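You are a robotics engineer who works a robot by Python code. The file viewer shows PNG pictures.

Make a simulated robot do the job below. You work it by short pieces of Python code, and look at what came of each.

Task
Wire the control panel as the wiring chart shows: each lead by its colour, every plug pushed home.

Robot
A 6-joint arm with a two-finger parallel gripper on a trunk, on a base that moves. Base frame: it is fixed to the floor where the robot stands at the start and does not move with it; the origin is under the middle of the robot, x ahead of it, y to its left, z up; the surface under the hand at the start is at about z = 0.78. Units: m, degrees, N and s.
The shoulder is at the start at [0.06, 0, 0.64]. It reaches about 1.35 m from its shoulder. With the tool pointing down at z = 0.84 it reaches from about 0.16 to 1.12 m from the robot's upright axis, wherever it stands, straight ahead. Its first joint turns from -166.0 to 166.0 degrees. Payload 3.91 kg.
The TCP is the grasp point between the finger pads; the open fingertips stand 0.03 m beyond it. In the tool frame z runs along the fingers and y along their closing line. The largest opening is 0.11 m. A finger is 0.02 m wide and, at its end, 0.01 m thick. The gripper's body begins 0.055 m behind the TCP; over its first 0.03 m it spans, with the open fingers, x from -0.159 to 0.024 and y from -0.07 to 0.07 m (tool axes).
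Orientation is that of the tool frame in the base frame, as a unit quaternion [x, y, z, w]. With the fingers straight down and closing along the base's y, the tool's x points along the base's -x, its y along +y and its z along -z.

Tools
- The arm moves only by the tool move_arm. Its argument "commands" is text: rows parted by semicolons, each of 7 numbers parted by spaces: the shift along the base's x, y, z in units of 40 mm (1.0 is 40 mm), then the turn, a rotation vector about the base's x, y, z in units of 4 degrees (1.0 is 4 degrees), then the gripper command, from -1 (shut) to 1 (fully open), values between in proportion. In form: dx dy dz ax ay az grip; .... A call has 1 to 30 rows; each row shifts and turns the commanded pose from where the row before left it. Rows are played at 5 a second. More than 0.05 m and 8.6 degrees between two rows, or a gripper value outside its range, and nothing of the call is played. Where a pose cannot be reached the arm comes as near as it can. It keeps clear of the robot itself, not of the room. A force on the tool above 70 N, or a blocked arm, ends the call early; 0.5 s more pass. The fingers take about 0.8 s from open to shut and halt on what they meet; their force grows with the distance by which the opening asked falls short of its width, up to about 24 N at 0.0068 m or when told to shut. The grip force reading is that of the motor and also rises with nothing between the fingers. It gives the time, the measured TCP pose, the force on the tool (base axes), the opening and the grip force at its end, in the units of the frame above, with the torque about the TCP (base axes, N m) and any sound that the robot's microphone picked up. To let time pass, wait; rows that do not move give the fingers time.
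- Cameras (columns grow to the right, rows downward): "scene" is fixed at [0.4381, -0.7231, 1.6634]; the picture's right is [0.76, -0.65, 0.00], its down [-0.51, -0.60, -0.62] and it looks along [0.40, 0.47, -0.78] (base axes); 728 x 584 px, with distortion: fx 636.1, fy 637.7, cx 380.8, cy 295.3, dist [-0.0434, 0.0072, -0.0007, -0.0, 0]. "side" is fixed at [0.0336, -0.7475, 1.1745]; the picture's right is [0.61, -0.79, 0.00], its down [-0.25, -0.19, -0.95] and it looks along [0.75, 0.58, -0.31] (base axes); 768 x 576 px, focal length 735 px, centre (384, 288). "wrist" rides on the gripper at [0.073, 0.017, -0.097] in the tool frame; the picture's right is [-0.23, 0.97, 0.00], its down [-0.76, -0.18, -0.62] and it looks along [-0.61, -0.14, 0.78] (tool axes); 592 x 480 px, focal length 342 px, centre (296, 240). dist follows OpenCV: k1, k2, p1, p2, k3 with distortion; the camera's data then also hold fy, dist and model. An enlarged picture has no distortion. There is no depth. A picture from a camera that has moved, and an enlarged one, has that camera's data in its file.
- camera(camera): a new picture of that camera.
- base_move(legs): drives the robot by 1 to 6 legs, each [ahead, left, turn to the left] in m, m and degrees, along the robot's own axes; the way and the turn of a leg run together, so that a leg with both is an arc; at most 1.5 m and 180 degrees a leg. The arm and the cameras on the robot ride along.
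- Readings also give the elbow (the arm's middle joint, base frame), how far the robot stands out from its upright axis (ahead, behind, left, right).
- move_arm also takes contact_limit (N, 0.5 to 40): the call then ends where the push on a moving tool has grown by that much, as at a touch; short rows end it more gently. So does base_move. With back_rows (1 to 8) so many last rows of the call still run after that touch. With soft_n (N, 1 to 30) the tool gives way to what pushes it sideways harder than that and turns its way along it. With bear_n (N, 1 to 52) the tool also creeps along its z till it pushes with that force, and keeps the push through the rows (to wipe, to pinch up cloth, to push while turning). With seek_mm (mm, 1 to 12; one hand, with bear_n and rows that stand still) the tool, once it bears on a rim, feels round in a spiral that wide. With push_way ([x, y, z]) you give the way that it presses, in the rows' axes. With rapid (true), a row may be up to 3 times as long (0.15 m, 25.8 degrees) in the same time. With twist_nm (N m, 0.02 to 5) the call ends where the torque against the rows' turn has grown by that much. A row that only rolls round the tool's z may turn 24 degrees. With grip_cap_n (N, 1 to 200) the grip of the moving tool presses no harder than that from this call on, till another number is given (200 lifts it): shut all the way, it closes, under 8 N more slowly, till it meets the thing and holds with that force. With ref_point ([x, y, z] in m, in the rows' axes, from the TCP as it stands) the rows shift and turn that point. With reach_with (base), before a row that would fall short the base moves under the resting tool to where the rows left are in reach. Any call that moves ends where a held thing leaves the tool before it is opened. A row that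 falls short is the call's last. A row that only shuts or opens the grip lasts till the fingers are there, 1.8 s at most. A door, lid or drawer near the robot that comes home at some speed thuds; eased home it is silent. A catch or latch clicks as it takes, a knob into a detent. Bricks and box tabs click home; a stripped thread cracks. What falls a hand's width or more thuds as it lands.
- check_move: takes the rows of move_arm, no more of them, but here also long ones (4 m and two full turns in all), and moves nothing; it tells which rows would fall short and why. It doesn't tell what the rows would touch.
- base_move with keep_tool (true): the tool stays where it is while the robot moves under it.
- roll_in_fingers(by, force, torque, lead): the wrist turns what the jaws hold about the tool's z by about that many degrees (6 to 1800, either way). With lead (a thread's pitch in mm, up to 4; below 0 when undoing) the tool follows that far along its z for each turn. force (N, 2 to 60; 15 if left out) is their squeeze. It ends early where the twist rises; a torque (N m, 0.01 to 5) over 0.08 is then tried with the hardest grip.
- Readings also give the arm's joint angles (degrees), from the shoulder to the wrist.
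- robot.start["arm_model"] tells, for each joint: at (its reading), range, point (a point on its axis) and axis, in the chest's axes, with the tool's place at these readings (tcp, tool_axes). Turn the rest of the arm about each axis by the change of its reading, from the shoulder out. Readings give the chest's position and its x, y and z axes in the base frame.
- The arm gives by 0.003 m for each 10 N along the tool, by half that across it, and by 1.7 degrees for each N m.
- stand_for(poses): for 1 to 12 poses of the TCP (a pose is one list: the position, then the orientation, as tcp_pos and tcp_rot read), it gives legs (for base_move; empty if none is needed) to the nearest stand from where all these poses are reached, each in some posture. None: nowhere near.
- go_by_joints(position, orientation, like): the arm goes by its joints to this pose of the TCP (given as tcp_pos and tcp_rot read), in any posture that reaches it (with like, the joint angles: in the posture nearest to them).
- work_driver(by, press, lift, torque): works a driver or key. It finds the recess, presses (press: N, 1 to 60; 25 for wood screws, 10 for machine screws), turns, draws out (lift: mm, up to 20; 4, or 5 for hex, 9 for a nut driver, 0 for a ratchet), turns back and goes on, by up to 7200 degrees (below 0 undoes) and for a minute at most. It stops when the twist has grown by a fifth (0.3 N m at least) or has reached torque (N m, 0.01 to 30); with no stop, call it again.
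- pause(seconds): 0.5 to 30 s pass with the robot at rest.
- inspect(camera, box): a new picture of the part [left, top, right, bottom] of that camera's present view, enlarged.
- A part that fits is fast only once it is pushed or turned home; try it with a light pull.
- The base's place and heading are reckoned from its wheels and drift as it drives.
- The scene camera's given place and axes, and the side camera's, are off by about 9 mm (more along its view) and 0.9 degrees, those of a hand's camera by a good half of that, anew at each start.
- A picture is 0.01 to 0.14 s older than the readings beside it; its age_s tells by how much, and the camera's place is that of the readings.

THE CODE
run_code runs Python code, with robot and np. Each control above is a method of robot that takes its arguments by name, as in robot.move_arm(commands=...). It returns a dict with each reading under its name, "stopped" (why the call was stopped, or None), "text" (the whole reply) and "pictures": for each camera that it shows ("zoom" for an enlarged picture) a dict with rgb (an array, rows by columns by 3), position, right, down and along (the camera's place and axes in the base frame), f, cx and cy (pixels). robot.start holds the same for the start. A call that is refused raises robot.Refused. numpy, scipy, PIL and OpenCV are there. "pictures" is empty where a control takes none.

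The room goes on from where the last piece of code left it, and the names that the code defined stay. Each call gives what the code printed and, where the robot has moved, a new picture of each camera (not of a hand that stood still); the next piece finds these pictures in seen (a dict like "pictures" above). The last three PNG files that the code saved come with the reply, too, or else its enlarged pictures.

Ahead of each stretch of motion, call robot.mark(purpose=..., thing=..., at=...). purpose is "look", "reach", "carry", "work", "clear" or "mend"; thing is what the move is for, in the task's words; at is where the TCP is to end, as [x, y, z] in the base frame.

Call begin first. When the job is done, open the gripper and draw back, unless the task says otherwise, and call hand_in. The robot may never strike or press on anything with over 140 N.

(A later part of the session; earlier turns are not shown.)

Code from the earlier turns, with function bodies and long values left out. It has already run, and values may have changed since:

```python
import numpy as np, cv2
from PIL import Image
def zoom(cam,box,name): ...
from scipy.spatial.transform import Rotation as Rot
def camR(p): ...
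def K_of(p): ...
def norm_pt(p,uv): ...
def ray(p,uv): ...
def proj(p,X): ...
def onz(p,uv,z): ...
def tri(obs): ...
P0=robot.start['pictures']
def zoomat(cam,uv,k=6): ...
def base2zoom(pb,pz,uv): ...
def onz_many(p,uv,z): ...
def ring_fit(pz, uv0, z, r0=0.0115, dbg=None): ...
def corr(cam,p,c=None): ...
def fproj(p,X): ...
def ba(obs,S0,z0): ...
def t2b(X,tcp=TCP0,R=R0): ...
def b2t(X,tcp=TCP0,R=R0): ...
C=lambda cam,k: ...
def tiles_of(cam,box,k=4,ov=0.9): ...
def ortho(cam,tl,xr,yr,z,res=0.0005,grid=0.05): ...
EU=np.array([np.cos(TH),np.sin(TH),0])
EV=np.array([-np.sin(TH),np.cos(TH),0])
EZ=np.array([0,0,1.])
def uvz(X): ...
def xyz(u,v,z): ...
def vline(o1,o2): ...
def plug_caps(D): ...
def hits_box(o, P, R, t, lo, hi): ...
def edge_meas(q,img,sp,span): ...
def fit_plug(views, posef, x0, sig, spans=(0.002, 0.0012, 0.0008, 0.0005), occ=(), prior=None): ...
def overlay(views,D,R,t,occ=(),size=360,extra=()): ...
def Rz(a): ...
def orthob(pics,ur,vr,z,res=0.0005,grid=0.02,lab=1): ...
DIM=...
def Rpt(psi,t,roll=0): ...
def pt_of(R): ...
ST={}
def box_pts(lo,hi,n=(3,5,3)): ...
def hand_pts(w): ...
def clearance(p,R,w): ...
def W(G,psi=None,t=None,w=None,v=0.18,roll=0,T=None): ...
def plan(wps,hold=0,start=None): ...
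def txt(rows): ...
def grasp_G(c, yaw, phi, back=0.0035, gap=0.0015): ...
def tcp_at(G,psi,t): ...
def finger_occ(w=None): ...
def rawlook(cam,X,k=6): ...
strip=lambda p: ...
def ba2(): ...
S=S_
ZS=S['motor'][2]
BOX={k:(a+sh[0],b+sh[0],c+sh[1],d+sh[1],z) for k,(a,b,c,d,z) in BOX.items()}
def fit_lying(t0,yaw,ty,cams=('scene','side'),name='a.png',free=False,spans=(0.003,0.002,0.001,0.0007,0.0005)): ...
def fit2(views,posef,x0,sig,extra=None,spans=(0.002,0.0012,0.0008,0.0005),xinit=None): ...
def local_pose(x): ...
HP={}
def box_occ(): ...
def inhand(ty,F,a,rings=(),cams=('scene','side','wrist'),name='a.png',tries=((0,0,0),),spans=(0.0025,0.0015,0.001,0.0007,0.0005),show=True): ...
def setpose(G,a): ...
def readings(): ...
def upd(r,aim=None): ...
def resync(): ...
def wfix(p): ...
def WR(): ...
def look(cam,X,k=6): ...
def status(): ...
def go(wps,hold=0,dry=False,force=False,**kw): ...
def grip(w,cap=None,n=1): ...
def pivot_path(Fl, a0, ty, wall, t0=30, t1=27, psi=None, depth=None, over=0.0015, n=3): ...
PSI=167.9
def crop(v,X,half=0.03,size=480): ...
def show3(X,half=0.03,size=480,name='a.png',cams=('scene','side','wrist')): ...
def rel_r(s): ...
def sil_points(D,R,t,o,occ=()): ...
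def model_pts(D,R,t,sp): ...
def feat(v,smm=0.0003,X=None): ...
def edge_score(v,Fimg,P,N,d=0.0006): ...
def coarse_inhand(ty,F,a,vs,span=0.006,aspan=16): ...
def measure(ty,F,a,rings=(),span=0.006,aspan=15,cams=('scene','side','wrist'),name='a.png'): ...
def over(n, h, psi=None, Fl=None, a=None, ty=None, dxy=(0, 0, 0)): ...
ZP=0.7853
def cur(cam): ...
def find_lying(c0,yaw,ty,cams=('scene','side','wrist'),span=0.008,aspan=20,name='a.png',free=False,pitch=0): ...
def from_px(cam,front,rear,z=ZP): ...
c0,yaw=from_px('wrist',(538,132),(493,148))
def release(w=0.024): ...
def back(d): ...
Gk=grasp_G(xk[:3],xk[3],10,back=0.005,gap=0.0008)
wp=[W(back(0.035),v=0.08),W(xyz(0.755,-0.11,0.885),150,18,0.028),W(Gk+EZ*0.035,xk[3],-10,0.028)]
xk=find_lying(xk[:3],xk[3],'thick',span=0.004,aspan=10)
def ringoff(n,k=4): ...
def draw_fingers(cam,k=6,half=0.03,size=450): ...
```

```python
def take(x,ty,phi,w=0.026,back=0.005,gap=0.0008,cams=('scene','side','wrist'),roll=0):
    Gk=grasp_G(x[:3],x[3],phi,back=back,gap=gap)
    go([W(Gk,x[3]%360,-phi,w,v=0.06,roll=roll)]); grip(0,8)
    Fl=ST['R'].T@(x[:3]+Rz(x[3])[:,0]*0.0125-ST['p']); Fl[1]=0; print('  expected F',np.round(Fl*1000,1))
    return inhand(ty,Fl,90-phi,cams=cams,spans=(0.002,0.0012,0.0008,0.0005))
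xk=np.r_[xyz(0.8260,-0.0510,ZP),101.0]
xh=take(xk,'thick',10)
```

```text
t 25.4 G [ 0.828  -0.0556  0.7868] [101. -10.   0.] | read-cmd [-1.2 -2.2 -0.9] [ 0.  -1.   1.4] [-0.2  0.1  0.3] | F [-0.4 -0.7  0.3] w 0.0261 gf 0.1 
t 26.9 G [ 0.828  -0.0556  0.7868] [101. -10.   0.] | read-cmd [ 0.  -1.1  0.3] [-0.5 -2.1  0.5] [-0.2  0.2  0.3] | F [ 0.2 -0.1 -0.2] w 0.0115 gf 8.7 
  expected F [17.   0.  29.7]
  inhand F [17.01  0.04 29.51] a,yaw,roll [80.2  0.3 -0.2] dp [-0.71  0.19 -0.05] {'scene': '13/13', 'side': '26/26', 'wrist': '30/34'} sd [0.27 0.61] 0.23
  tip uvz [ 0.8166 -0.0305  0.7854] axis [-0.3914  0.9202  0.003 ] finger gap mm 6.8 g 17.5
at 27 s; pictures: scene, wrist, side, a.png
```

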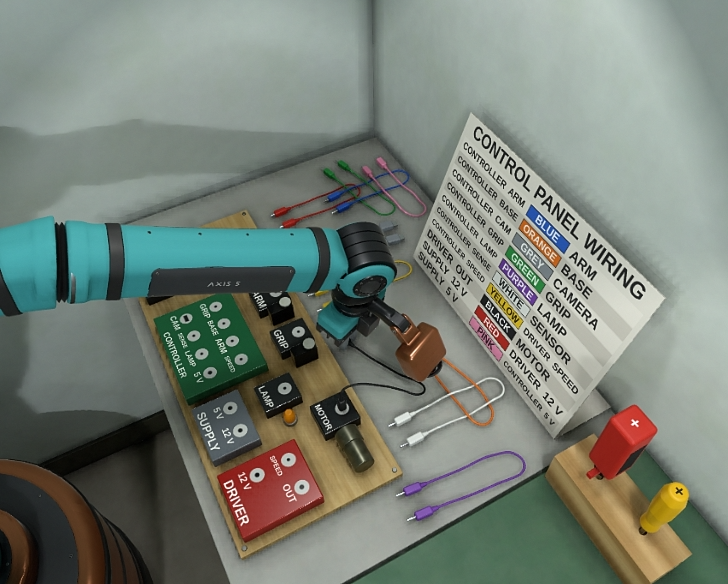

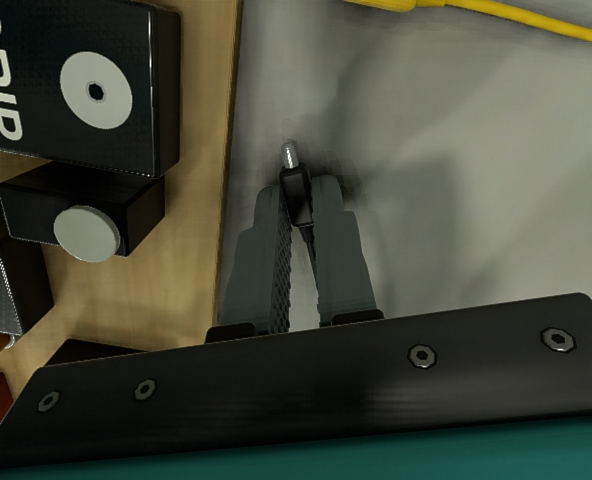

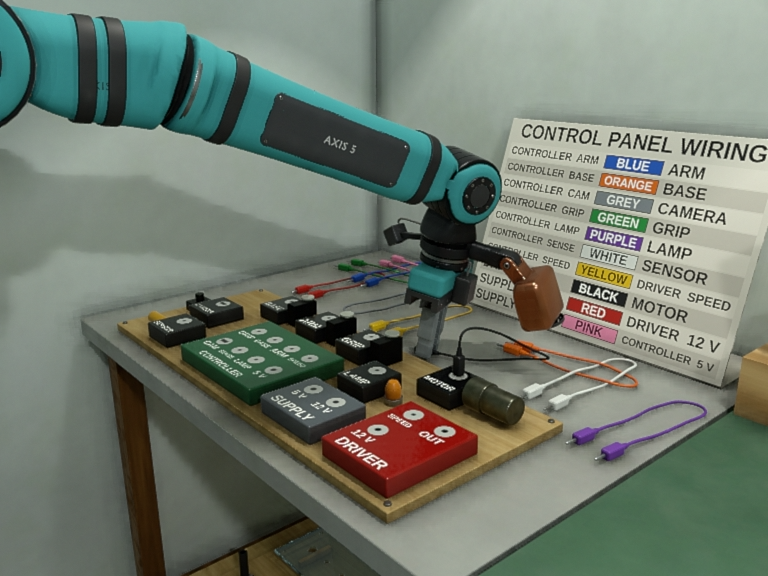

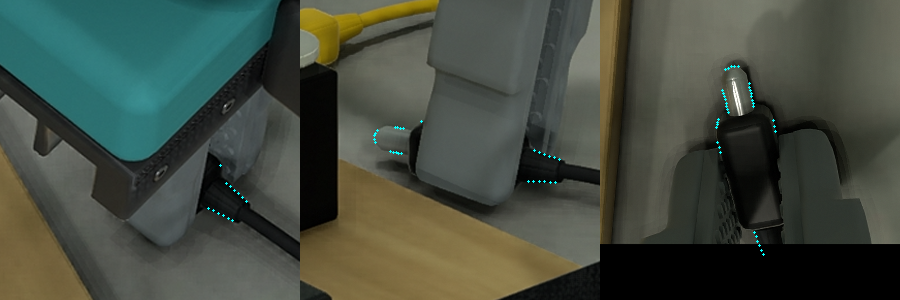

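```python
def predict(Fl,a0,a1=34.5,Cc=(-0.005,0,0.0225)):
    Rr=Rot.from_euler('y',a1-a0,degrees=True).as_matrix(); return np.array(Cc)+Rr@(Fl-np.array(Cc)),a1
def pivot_wps(wall,psi=None,t0=30,t1=27,**kw):
    psi=PSI if psi is None else psi
    pv,h=pivot_path(HP['Fl'],HP['a'],HP['ty'],wall,t0,t1,psi,**kw)
    return [W(pv[0][0]-h*0.004,psi,t0,v=0.07),W(pv[0][0],psi,t0,v=0.02)]+[W(g,psi,t,v=0.022) for g,t in pv[1:]],pv,h
pw_,pv,h=pivot_wps(xyz(BOX['drv'][1],-0.263,ZS))
print([uvz(g) for g,t in pv])
G=ST['G']
wp=[W(G+xyz(0,-0.004,0.04),105,-3,v=0.1),W(xyz(0.81,-0.15,0.915),135,12),W(xyz(0.75,-0.255,0.895),162,25),W(pv[0][0]-h*0.006+EZ*0.02,PSI,30,v=0.12)]+pw_
robot.mark(purpose='carry',thing='black lead, second plug: tip it upright on the way to DRIVER OUT',at=tcp_at(pv[-1][0],PSI,27))
r=go(wp)
Fp,ap=predict(HP['Fl'],HP['a']); print(Fp)
xh=measure('thick',Fp,ap,['drvout'],span=0.005,aspan=10)
```

```text
[array([ 0.697 , -0.2629,  0.8248]), array([ 0.691 , -0.2629,  0.8295]), array([ 0.684 , -0.263 ,  0.8324]), array([ 0.6763, -0.263 ,  0.8334])]
t 32.2 G [ 0.6763 -0.263   0.8334] [167.9  27.    0. ] | read-cmd [-0.3 -2.   0.2] [ 0.6 -1.9  0.7] [-0.3  0.2 -0.2] | F [2.  0.1 0.3] w 0.0117 gf 6.7 
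[0.0054 0.     0.0431]
  coarse [((26.6), (3.9), (43.7), 34.5), ((25.1), (3.9), (43.0), 37.0), ((24.5), (3.2), (44.4), 32.0)]
  ring drvout [-1.31  0.24  0.  ] 10.51 90 True
  inhand F [ 4.59 -0.01 43.88] a,yaw,roll [34.6  0.4  0.8] dp [ 0.52 -0.11  0.69] {'scene': '7/7', 'side': '14/14', 'wrist': '21/21'} sd [0.31 0.63] 0.54
  tip uvz [ 0.68   -0.263   0.8058] axis [-0.133   0.0058 -0.9911] finger gap mm 8.3 g 18.0
at 32 s; pictures: scene, wrist, side, a.png
```

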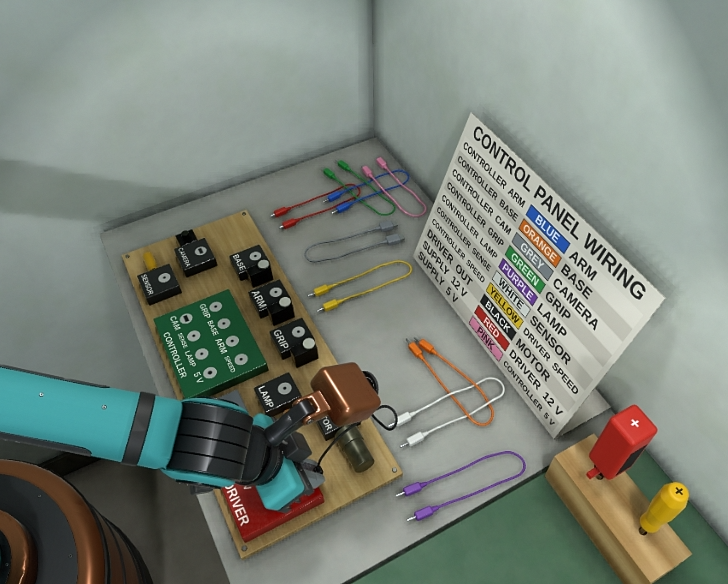

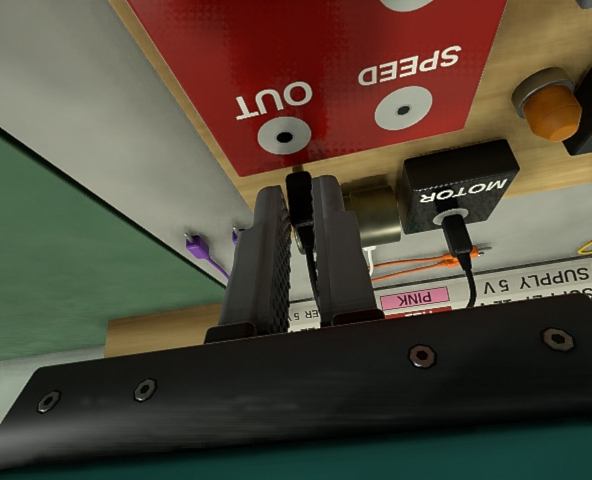

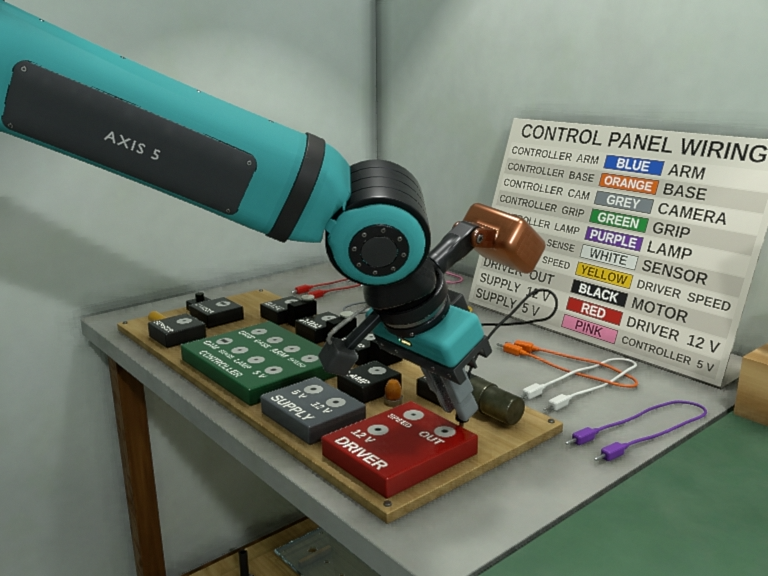

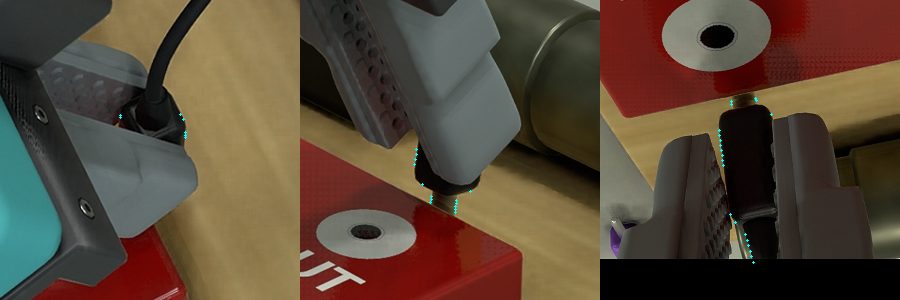

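```python
def hover(n,thing,h=0.003,via=None,psi=None,rings=None):
    psi=ST['a'][0] if psi is None else psi
    a=HP['a']+0.7; Gt=over(n,h+0.0005,psi,a=a)-HP['dp']*[1,1,0]*0.7; G=ST['G']
    robot.mark(purpose='carry',thing=thing,at=tcp_at(Gt,psi,a))
    hb=-Rz(ST['a'][0])[:,0]
    wp=[W(np.r_[(G+hb*0.001)[:2],Gt[2]],None,a-2,v=0.04)]+(via(Gt,a) if via else [])+[W(Gt,psi,a,v=0.05)]
    go(wp,grip_cap_n=200)
    measure(HP['ty'],HP['Fl'],HP['a'],[n] if rings is None else rings,span=0.002,aspan=5)
    e=HP['tipw']-S[n]; print('tip-socket',np.round(uvz(e)*1000,2)); return e
DONE=[]
def insert(n,thing,extra=0.007,pull=0.0015):
    e=S[n]-HP['tipw']; lp=DIM[HP['ty']]['lp']; Gh=ST['G']+e-EZ*lp; HP['Gh']=Gh
    robot.mark(purpose='work',thing=thing,at=tcp_at(Gh,*ST['a'][:2]))
    r=go([W(ST['G']+e*[1,1,0.6],v=0.012),W(Gh-EZ*extra,v=0.016)],hold=2)
    if 'snap' in r['text']:
        r=go([W(Gh+EZ*pull,v=0.025)],hold=3)
        if r['mean force'][2]<-1.2: DONE.append(n); print('HOLDS',n)
    show3(S[n]+EZ*0.008,0.022,300,'b.png')
    return r
e=hover('drvout','black plug to DRIVER OUT')
if np.linalg.norm(e[:2])<0.0015 and HP['Rw'][2,0]<-0.998: r=insert('drvout','black plug into DRIVER OUT')
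```

```text
t 33.8 G [ 0.6492 -0.2638  0.8442] [167.9  35.3   0. ] | read-cmd [-0.2 -0.9  0.5] [ 0.2 -3.5  0.9] [-0.2 -0.2 -0. ] | F [-0.1 -0.1  0. ] w 0.0109 gf 24.1 
  coarse [((38.5), (5.4), (45.4), 34.6), ((35.8), (4.7), (45.4), 32.1), ((33.2), (5.4), (44.7), 37.1)]
  ring drvout [-0.93  0.66  0.  ] 10.56 82 True
  inhand F [ 5.32  0.01 45.14] a,yaw,roll [34.4  0.7  0.7] dp [ 0.11 -0.55  0.49] {'scene': '21/21', 'side': '16/18', 'wrist': '20/26'} sd [0.28 0.62] 0.39
  tip uvz [ 0.6566 -0.2642  0.8157] axis [ 0.0171  0.0115 -0.9998] finger gap mm 9.9 g 19.5
tip-socket [ 0.04 -0.34  2.55]
t 36.1 G [ 0.6491 -0.2635  0.825 ] [167.9  35.3   0. ] | read-cmd [-0.3 -2.1  6.2] [-0.3 -2.5  7.5] [-0.2  0.5 -0. ] | F [ 1.3  0.9 13.9] w 0.0109 gf 23.7 
    heard: snap
t 37.4 G [ 0.6491 -0.2635  0.8335] [167.9  35.3   0. ] | read-cmd [ 0.9 -1.1 -2.9] [ 0.2 -2.7 -1.4] [-0.2 -0.4 -0.1] | F [ 2.3 -0.4 -5.7] w 0.0109 gf 23.4 
HOLDS drvout
at 37 s; pictures: scene, wrist, side, a.png, b.png
```

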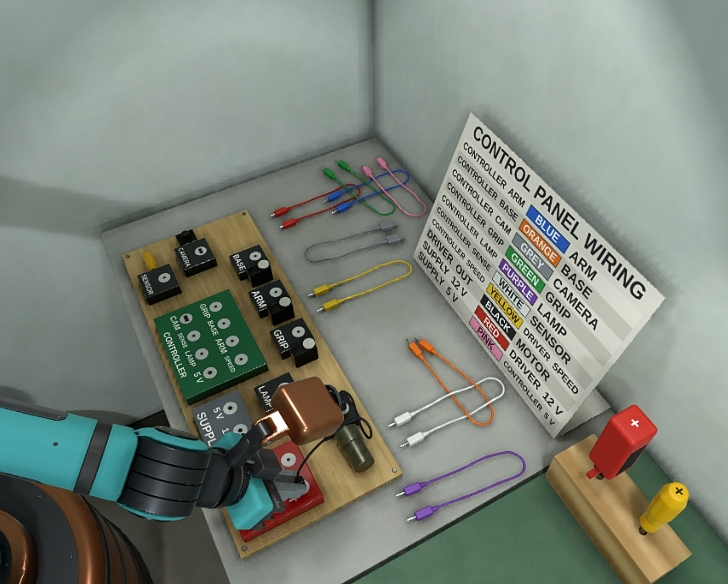

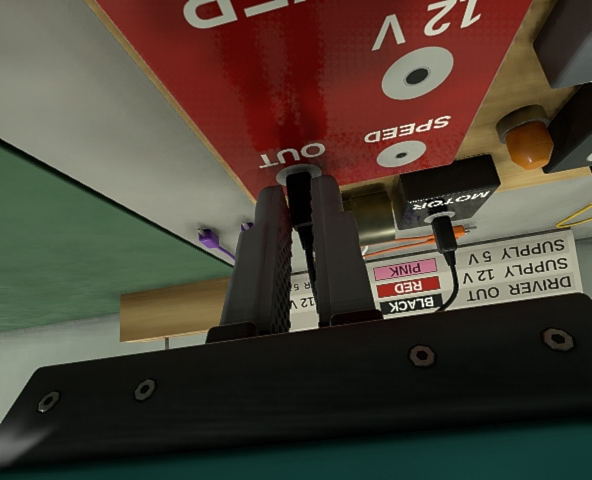

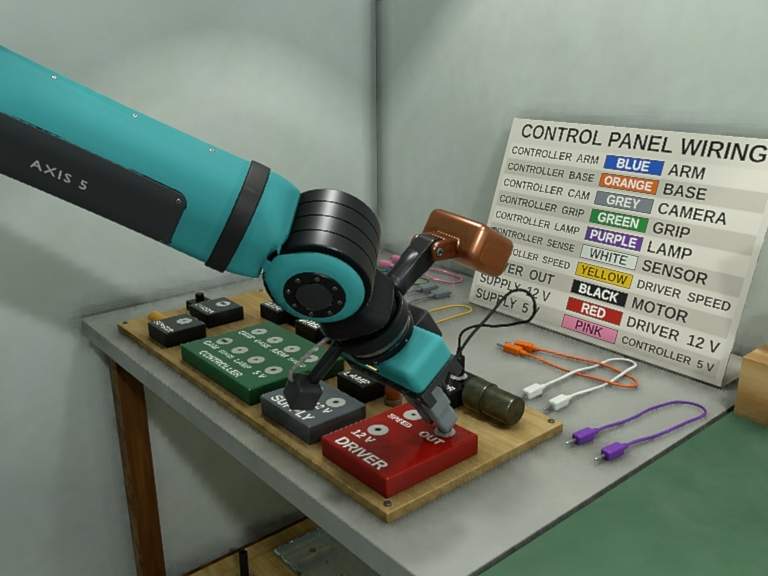

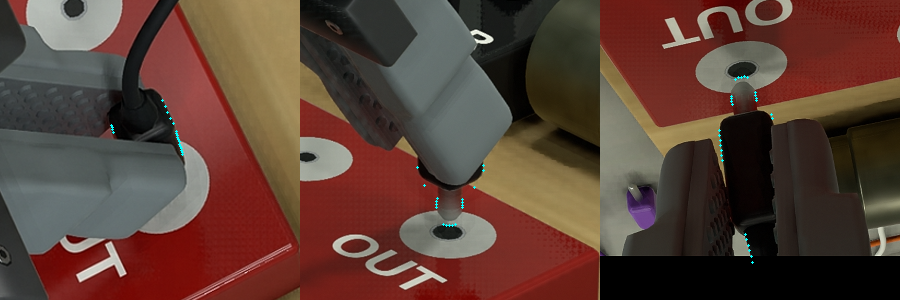

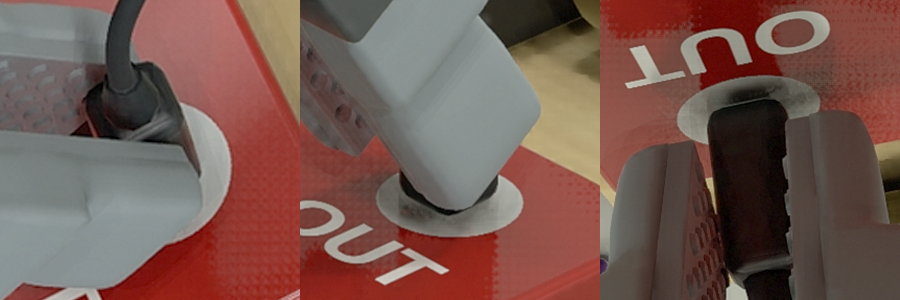

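```python
DONE.append('motor')
def insert(n,thing,extra=0.007):
    e=S[n]-HP['tipw']; lp=DIM[HP['ty']]['lp']; Gh=ST['G']+e-EZ*lp; HP['Gh']=Gh
    robot.mark(purpose='work',thing=thing,at=tcp_at(Gh,*ST['a'][:2]))
    r=go([W(ST['G']+e*[1,1,0.6],v=0.012),W(Gh-EZ*extra,v=0.016)],hold=2)
    if 'snap' in r['text']: r=pull(n)
    show3(S[n]+EZ*0.008,0.022,300,'b.png')
    return r
def pull(n):
    F=ST['r'].get('mean force',ST['r']['wrist_force'])[2]
    r=go([W(ST['G']+EZ*(F+2.7)*0.00044,v=0.025)],hold=3)
    if r['mean force'][2]<-1.2: DONE.append(n); print('HOLDS',n)
    return r
xy2=find_lying(xyz(0.838,0.0235,ZP),167,'thin',('scene',),span=0.004,aspan=5)
robot.mark(purpose='clear',thing='black plug in DRIVER OUT',at=tcp_at(back(0.035),*ST['a'][:2]))
release()
Gk=grasp_G(xy2[:3],xy2[3],10,back=0.005,gap=0.0008)
robot.mark(purpose='reach',thing='yellow lead, first plug',at=tcp_at(Gk,xy2[3],-10))
wp=[W(back(0.035),v=0.08),W(xyz(0.66,-0.14,0.89),PSI,28,0.028),W(xyz(0.78,-0.01,0.875),PSI,5),W(Gk+EZ*0.03,xy2[3],-10,0.028)]
r=go(wp)
xy2=find_lying(xy2[:3],xy2[3],'thin',span=0.002,aspan=5)
```

```text
plug uvz [0.8373 0.024  0.7853] yaw,pitch,roll [168.4  -0.   -0. ] {'scene': '59/68'}
t 38.4 G [ 0.6491 -0.2635  0.8325] [167.9  35.3   0. ] | read-cmd [-0.5 -1.   0.3] [-0.7 -2.5  0. ] [-0.3  0.   0.1] | F [ 0.2  0.4 -0.6] w 0.0238 gf 0.1 
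t 41.8 G [0.8423 0.0241 0.8168] [168.4 -10.    0. ] | read-cmd [-0.  -1.9  0.7] [-1.5 -1.6  2.4] [-0.2  0.   0. ] | F [ 0.2 -1.3  0.2] w 0.0281 gf 0.0 
plug uvz [0.8379 0.024  0.7854] yaw,pitch,roll [168.  -0.  -0.] {'scene': '46/49', 'side': '26/26', 'wrist': '70/72'}
at 42 s; pictures: scene, wrist, side, a.png
```

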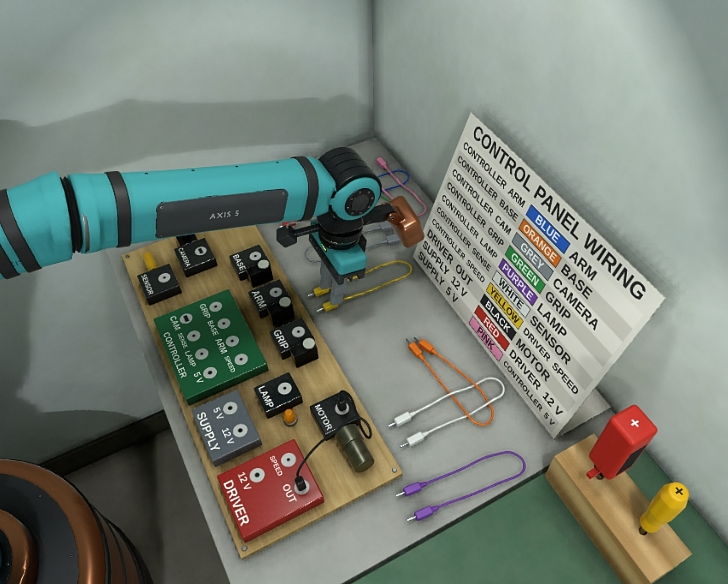

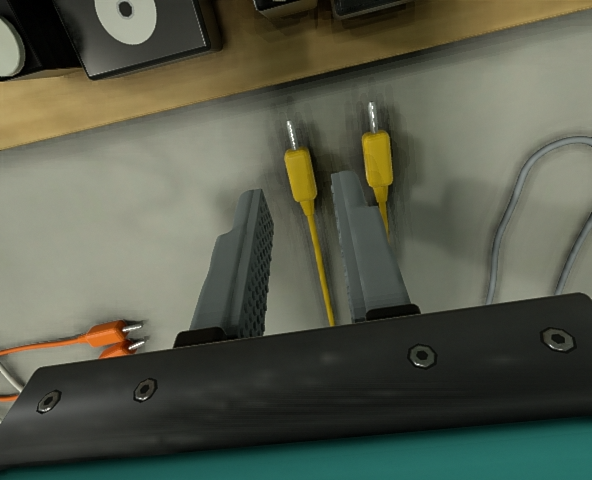

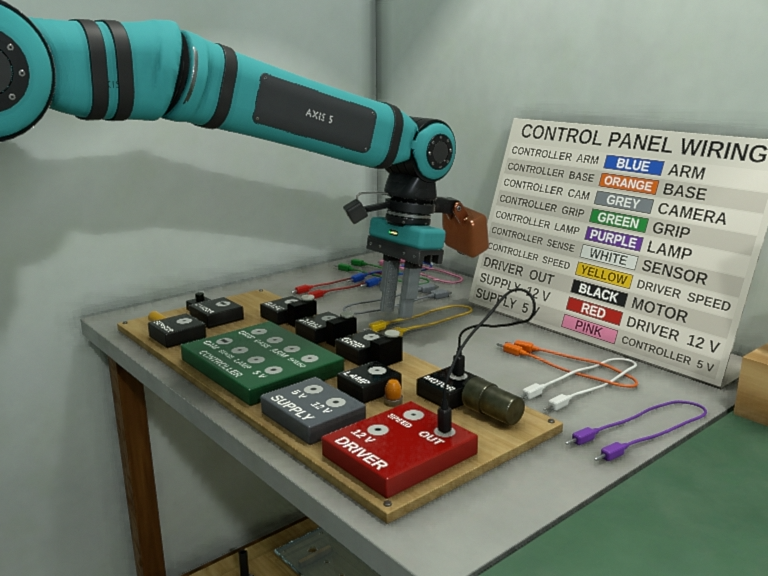

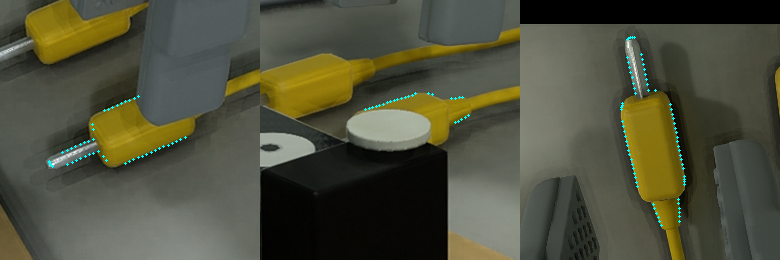

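```python
xh=take(xy2,'thin',10)
pw_,pv,h=pivot_wps(xyz(BOX['ctl'][1],-0.015,ZS))
print([uvz(g) for g,t in pv])
G=ST['G']
wp=[W(G+xyz(-0.004,0,0.03),PSI,-3,v=0.1),W(xyz(0.79,0.005,0.862),PSI,14),W(pv[0][0]-h*0.009+EZ*0.022,PSI,29,v=0.12)]+pw_
robot.mark(purpose='carry',thing='yellow lead, first plug: tip it upright on the way to CONTROLLER SPEED',at=tcp_at(pv[-1][0],PSI,27))
r=go(wp)
Fp,ap=predict(HP['Fl'],HP['a']); print(Fp)
xh=measure('thin',Fp,ap,['cspeed'],span=0.005,aspan=10)
```

```text
t 43.0 G [0.8429 0.024  0.7868] [168. -10.   0.] | read-cmd [ 0.8 -1.6  1.2] [-0.8 -2.3  1.4] [-0.3 -0.1 -0.1] | F [ 0.1 -0.5  0. ] w 0.0261 gf 0.1 
t 44.5 G [0.8429 0.024  0.7868] [168. -10.   0.] | read-cmd [-0.2 -1.8  0.8] [ 1.  -2.5  1.8] [-0.3 -0.1 -0.2] | F [ 0.2  0.1 -0. ] w 0.0113 gf 9.1 
  expected F [17.   0.  29.7]
  inhand F [17.32  0.17 28.91] a,yaw,roll [81.5  0.3 -0.3] dp [-0.65  0.29 -0.14] {'scene': '37/37', 'side': '13/13', 'wrist': '35/35'} sd [0.27 0.63] 0.55
  tip uvz [0.8107 0.0244 0.7864] axis [-0.9997  0.001   0.0256] finger gap mm 7.1 g 17.7
[array([ 0.7157, -0.0149,  0.8256]), array([ 0.7085, -0.0149,  0.8317]), array([ 0.6999, -0.015 ,  0.8356]), array([ 0.6905, -0.015 ,  0.8369])]
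t 48.4 G [ 0.6905 -0.015   0.8369] [167.9  27.    0. ] | read-cmd [-0.9 -1.5  1.6] [-0.5 -1.8  2.1] [-0.2  0.2 -0.2] | F [ 2.2 -1.  -0.3] w 0.0117 gf 6.6 
[0.0055 0.0002 0.0432]
  coarse [((29.5), (5.4), (43.1), 32.0), ((27.3), (5.4), (43.1), 34.5), ((26.3), (5.4), (41.7), 24.5)]
  ring cspeed [ 0.15 -0.11  0.  ] 10.47 90 True
  inhand F [ 5.07 -0.04 42.89] a,yaw,roll [31.9 -0.3  0.1] dp [-0.18  0.11  0.08] {'scene': '13/13', 'side': '18/18', 'wrist': '32/32'} sd [0.22 0.57] 0.25
  tip uvz [ 0.6926 -0.015   0.8051] axis [-0.0858 -0.0064 -0.9963] finger gap mm 8.3 g 17.7
at 49 s; pictures: scene, wrist, side, a.png
```

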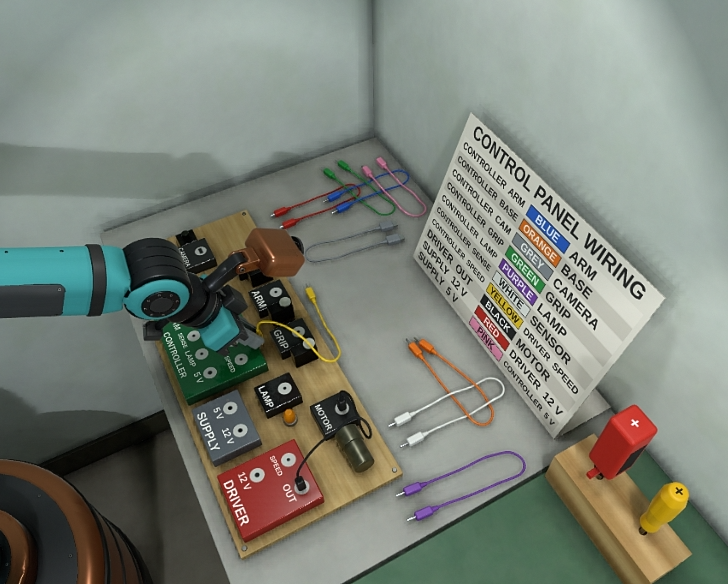

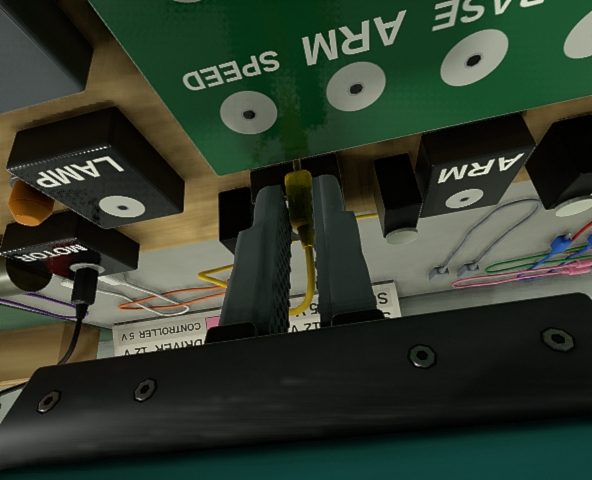

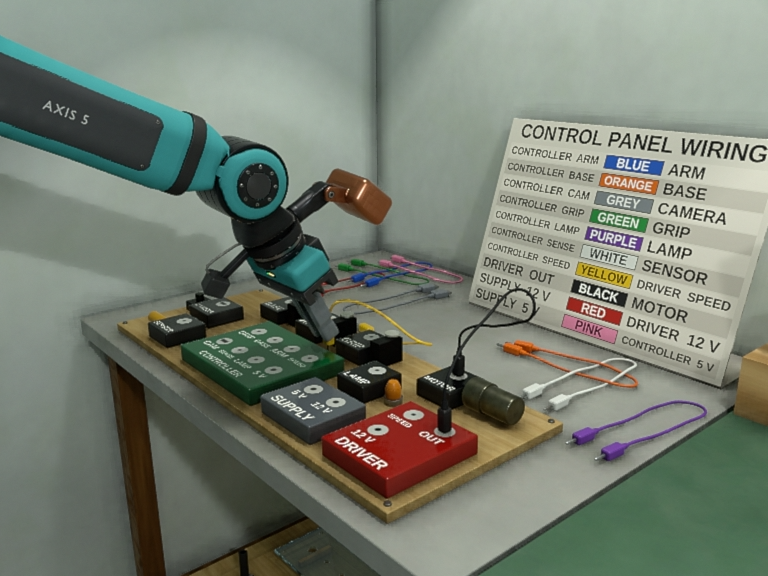

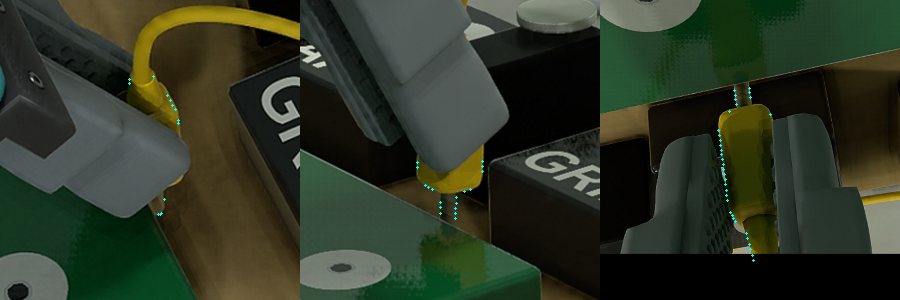

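```python
e=hover('cspeed','yellow plug to CONTROLLER SPEED')
if np.linalg.norm(e[:2])<0.0015 and HP['Rw'][2,0]<-0.998: r=insert('cspeed','yellow plug into CONTROLLER SPEED')
```

```text
t 50.8 G [ 0.6523 -0.026   0.8481] [167.9  32.6   0. ] | read-cmd [-0.1  0.9  0.5] [ 0.  -1.5  2.1] [-0.2 -0.4  0. ] | F [-0.1  0.2  0.1] w 0.0111 gf 24.5 
  coarse [((21.9), (5.2), (42.3), 34.4), ((21.3), (5.9), (42.3), 31.9), ((16.7), (5.9), (42.3), 36.9)]
  ring cspeed [-0.11 -0.36  0.  ] 10.5 85 True
  inhand F [ 5.48  0.07 42.46] a,yaw,roll [33.5 -0.1 -0.4] dp [0.06 0.37 0.1 ] {'scene': '17/18', 'side': '27/27', 'wrist': '29/29'} sd [0.27 0.61] 0.23
  tip uvz [ 0.6569 -0.0256  0.8169] axis [-0.016  -0.0025 -0.9999] finger gap mm 7.9 g 17.4
tip-socket [-0.61  0.36  3.74]
t 53.5 G [ 0.6529 -0.0264  0.8236] [167.9  32.6   0. ] | read-cmd [-0.8  0.6  9.1] [-0.8 -1.1  9.7] [-0.2  0.8 -0.2] | F [-1.  -0.1 18.6] w 0.0111 gf 24.1 
    heard: snap
t 54.8 G [ 0.6529 -0.0264  0.833 ] [167.9  32.6   0. ] | read-cmd [-0.8 -0.  -1. ] [-0.1 -1.1 -0.4] [-0.2 -0.3 -0.3] | F [-2.3  0.6 -4.3] w 0.0111 gf 23.9 
HOLDS cspeed
at 55 s; pictures: scene, wrist, side, a.png, b.png
```

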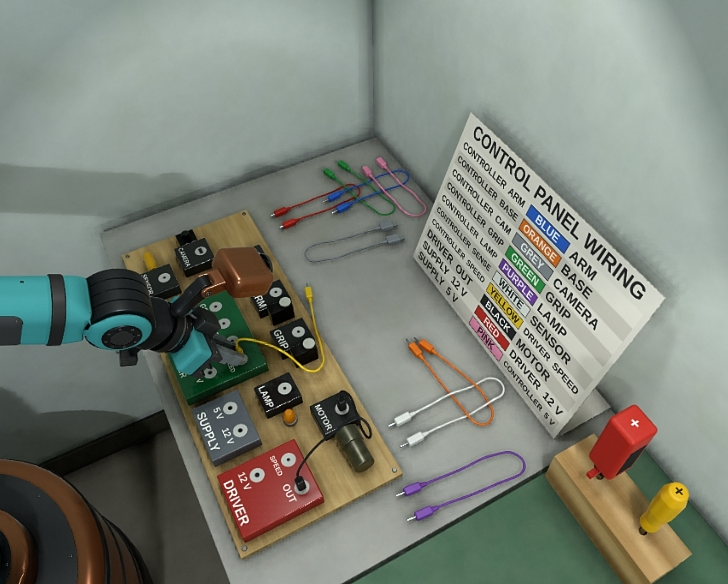

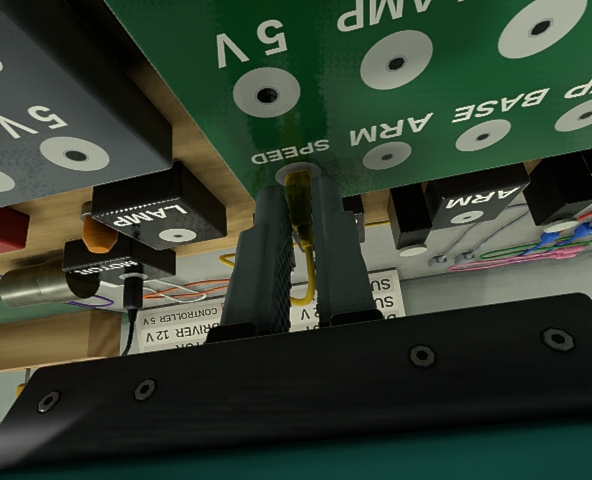

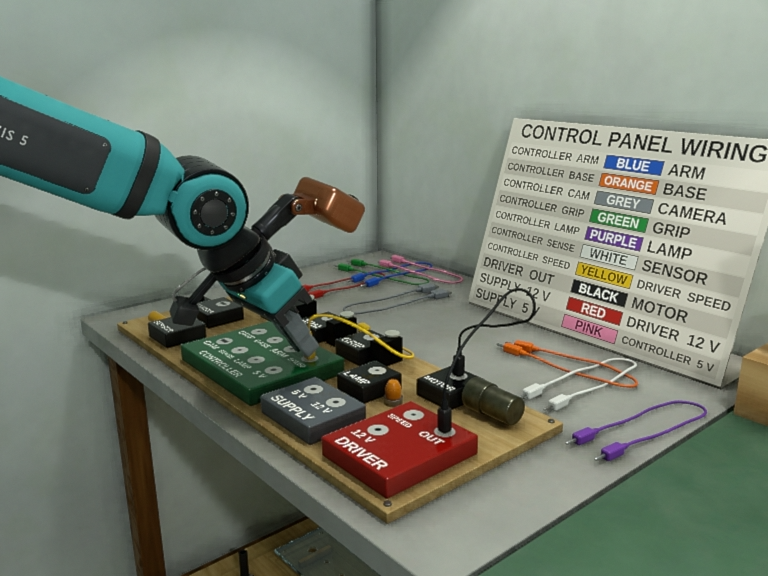

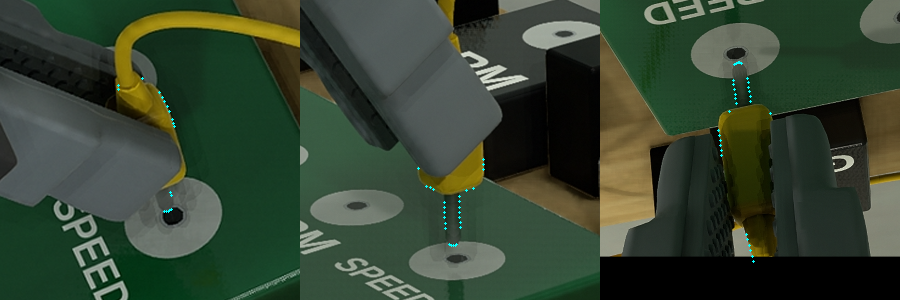

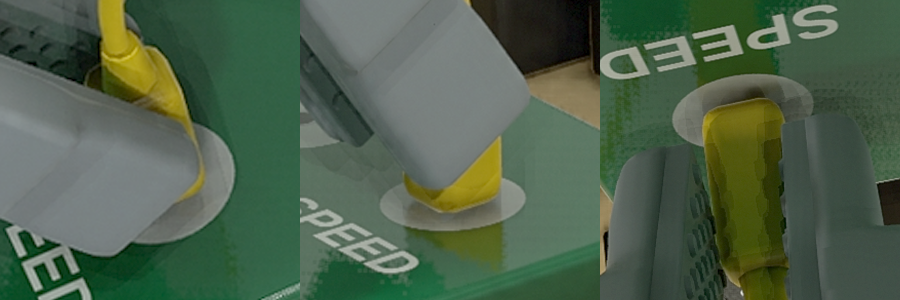

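```python
c0,yaw=from_px('scene',(308,287),(310,298)); print(uvz(c0),yaw)
xy1=find_lying(c0,yaw,'thin',('scene',),span=0.006,aspan=20,name='a.png')
xy1=find_lying(xy1[:3],xy1[3],'thin',('scene','side'),span=0.002,aspan=5,name='b.png',free=True)
```

```text
[0.8159 0.0683 0.7853] 61.255329351849824
plug uvz [0.8144 0.0648 0.7853] yaw,pitch,roll [62.2  0.  -0. ] {'scene': '59/63'}
plug uvz [0.8147 0.0657 0.7859] yaw,pitch,roll [62.   4.  -1.8] {'scene': '60/60', 'side': '26/26'}
at 55 s; pictures: a.png, b.png
```

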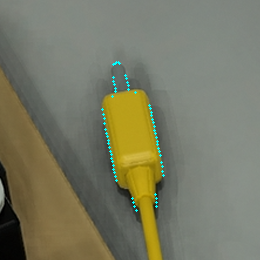

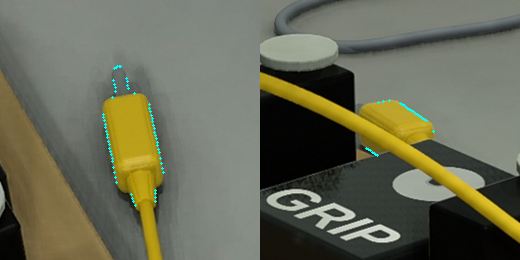

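```python
BOX['board']=(BOX['board'][0],0.795)+BOX['board'][2:]
DIM['thin']['lp']=0.0134
robot.mark(purpose='clear',thing='yellow plug in CONTROLLER SPEED',at=tcp_at(back(0.035),*ST['a'][:2]))
release()
Gk=grasp_G(xyz(0.8207,0.0655,ZP),70,10,back=0.005,gap=0.0008); Gf=Gk+xyz(0.0015,0.013,0)
robot.mark(purpose='reach',thing='yellow lead, second plug',at=tcp_at(Gk,70,-10))
wp=[W(back(0.035),v=0.08),W(xyz(0.69,0.05,0.895),135,18,0.024),W(xyz(0.80,0.08,0.86),85,-4),W(Gf+EZ*0.025,70,-10,0.022)]
r=go(wp)
xy1=find_lying(xy1[:3],xy1[3],'thin',span=0.004,aspan=10,free=True)
Image.fromarray(np.hstack([draw_fingers('scene',size=350),draw_fingers('side',size=350)])).save('b.png')
```

```text
t 55.6 G [ 0.6529 -0.0264  0.832 ] [167.9  32.6   0. ] | read-cmd [-0.9 -0.6  1.4] [-1.  -0.5  1.8] [-0.3  0.2  0. ] | F [ 0.5 -0.3  0.1] w 0.0239 gf 0.0 
t 60.8 G [0.8215 0.0735 0.8118] [ 70. -10.   0.] | read-cmd [ 0.1 -0.9  0.5] [ 0.7 -1.8  2.3] [-0.1  0.   0.1] | F [0.3 0.3 0.6] w 0.0219 gf 0.0 
plug uvz [0.8162 0.0654 0.7846] yaw,pitch,roll [61.7  3.1 -3.4] {'scene': '38/47', 'side': '19/24', 'wrist': '64/72'}
at 61 s; pictures: scene, wrist, side, a.png, b.png
```

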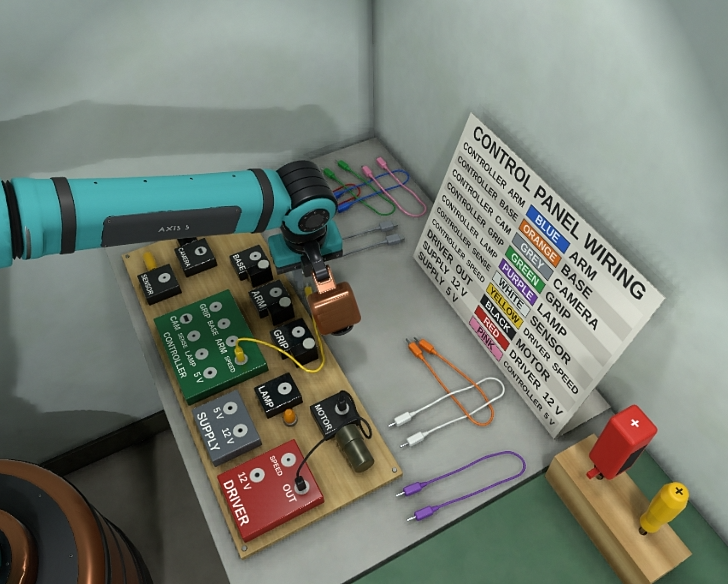

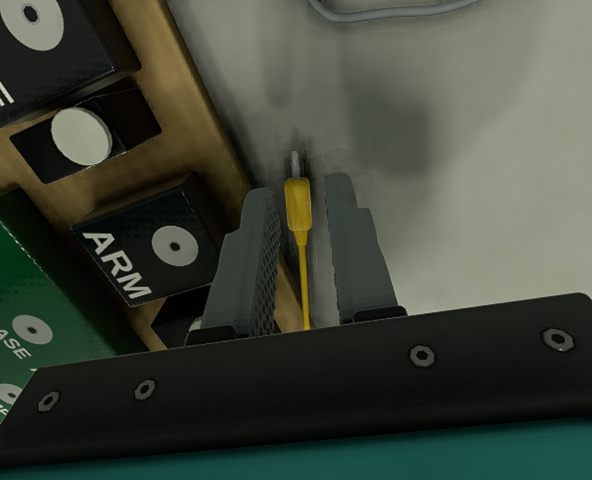

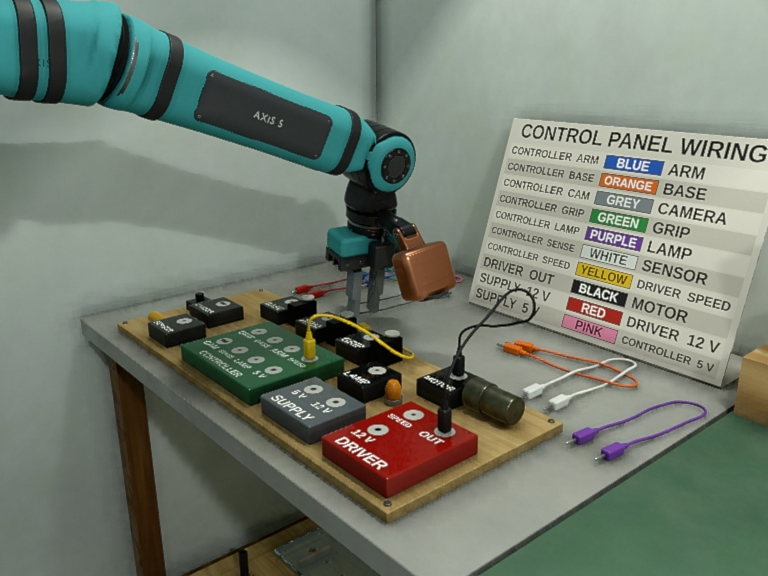

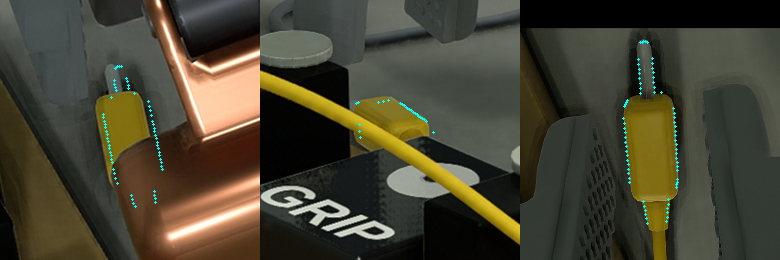

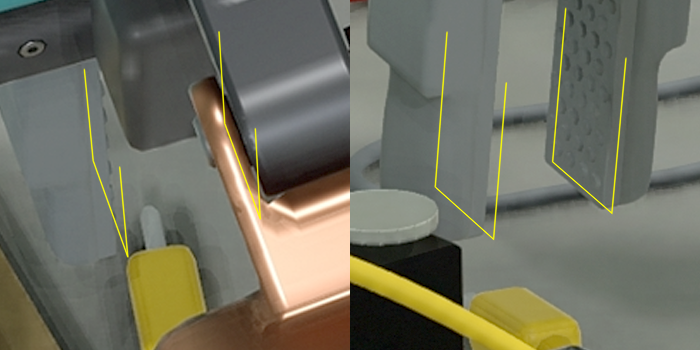

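```python
o=EU*0.0013
r=go([W(Gf+o+EZ*0.002,70,-10,0.022,v=0.06),W(Gk+o,70,-10,0.022,v=0.04)]); grip(0,8)
xh=measure('thin',[0.017,0,0.029],83,span=0.003,aspan=7.5,cams=('side','wrist'))
```

```text
t 62.3 G [0.8213 0.0605 0.7868] [ 70. -10.   0.] | read-cmd [-1.4 -0.3  0.9] [-1.4 -2.1  1.8] [-0.1  0.   0. ] | F [ 0.1 -0.6 -0.5] w 0.0219 gf 0.1 
t 63.5 G [0.8213 0.0605 0.7868] [ 70. -10.   0.] | read-cmd [ 0.1 -0.7  1.1] [-1.4 -2.1  1.8] [-0.  -0.   0.3] | F [-0.1  0.1  0.7] w 0.0114 gf 9.3 
  coarse [((24.6), (15.4), (29.5), 80.5), ((24.4), (15.4), (28.8), 83.0), ((24.3), (14.7), (30.9), 75.5)]
  inhand F [15.23 -0.02 30.  ] a,yaw,roll [80.4 -0.4  0.1] dp [-0.11  0.01 -0.15] {'side': '11/11', 'wrist': '29/32'} sd [0.33 0.74] 0.73
  tip uvz [0.825  0.0895 0.7846] axis [0.1267 0.9919 0.0061] finger gap mm 5.2 g 15.8
at 64 s; pictures: scene, wrist, side, a.png
```

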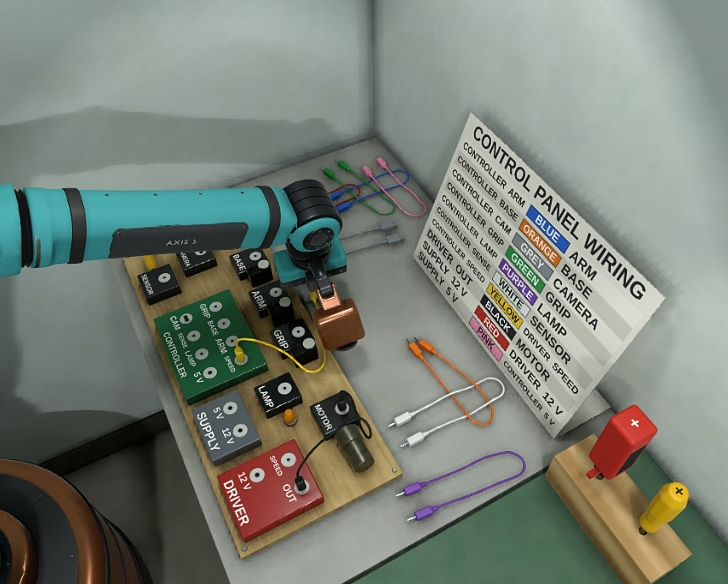

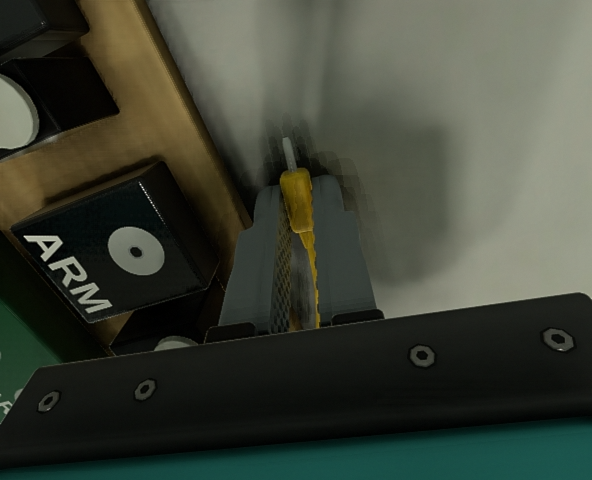

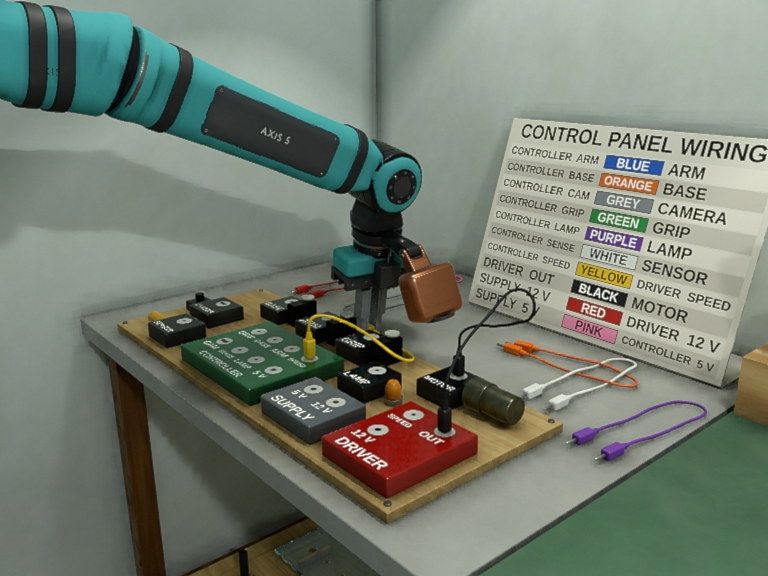

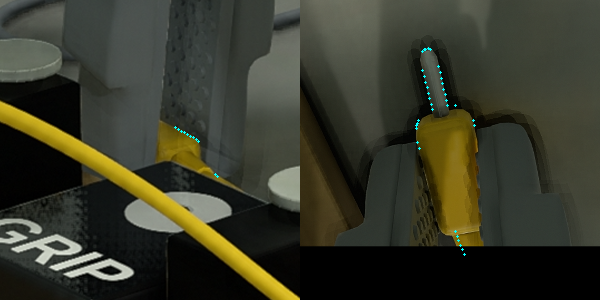

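```python
pw_,pv,h=pivot_wps(xyz(BOX['drv'][1],-0.207,ZS))
G=ST['G']
wp=[W(G+xyz(0.003,-0.002,0.045),76,-2,v=0.1),W(xyz(0.785,-0.03,0.925),120,14),W(xyz(0.715,-0.15,0.905),160,27),W(pv[0][0]-h*0.005+EZ*0.022+EV*0.003,PSI,30,v=0.12)]+pw_
robot.mark(purpose='carry',thing='yellow lead, second plug: tip it upright on the way to DRIVER SPEED',at=tcp_at(pv[-1][0],PSI,27))
r=go(wp)
Fp,ap=predict(HP['Fl'],HP['a'],33); print(Fp)
xh=measure('thin',Fp,ap,['drvspeed'],span=0.004,aspan=10)
```

```text
t 70.5 G [ 0.6744 -0.207   0.8346] [167.9  27.    0. ] | read-cmd [ 0.4 -1.   1.2] [ 1.1 -1.8  1.4] [-0.2  0.2 -0. ] | F [ 0.8  0.8 -0.3] w 0.0116 gf 6.7 
[ 0.0032 -0.      0.0425]
  coarse [((24.9), (2.0), (42.0), 33.0), ((24.4), (1.3), (41.3), 30.5), ((21.5), (0.6), (42.7), 28.0)]
  ring drvspeed [-1.5   0.36  0.  ] 10.48 90 True
  inhand F [ 2.54 -0.09 41.61] a,yaw,roll [32.1  0.1  0.8] dp [ 0.62 -0.14  0.75] {'scene': '11/11', 'side': '13/13', 'wrist': '20/20'} sd [0.3  0.61] 0.38
  tip uvz [ 0.679  -0.2072  0.8062] axis [-0.0892  0.002  -0.996 ] finger gap mm 5.9 g 15.2
at 71 s; pictures: scene, wrist, side, a.png
```

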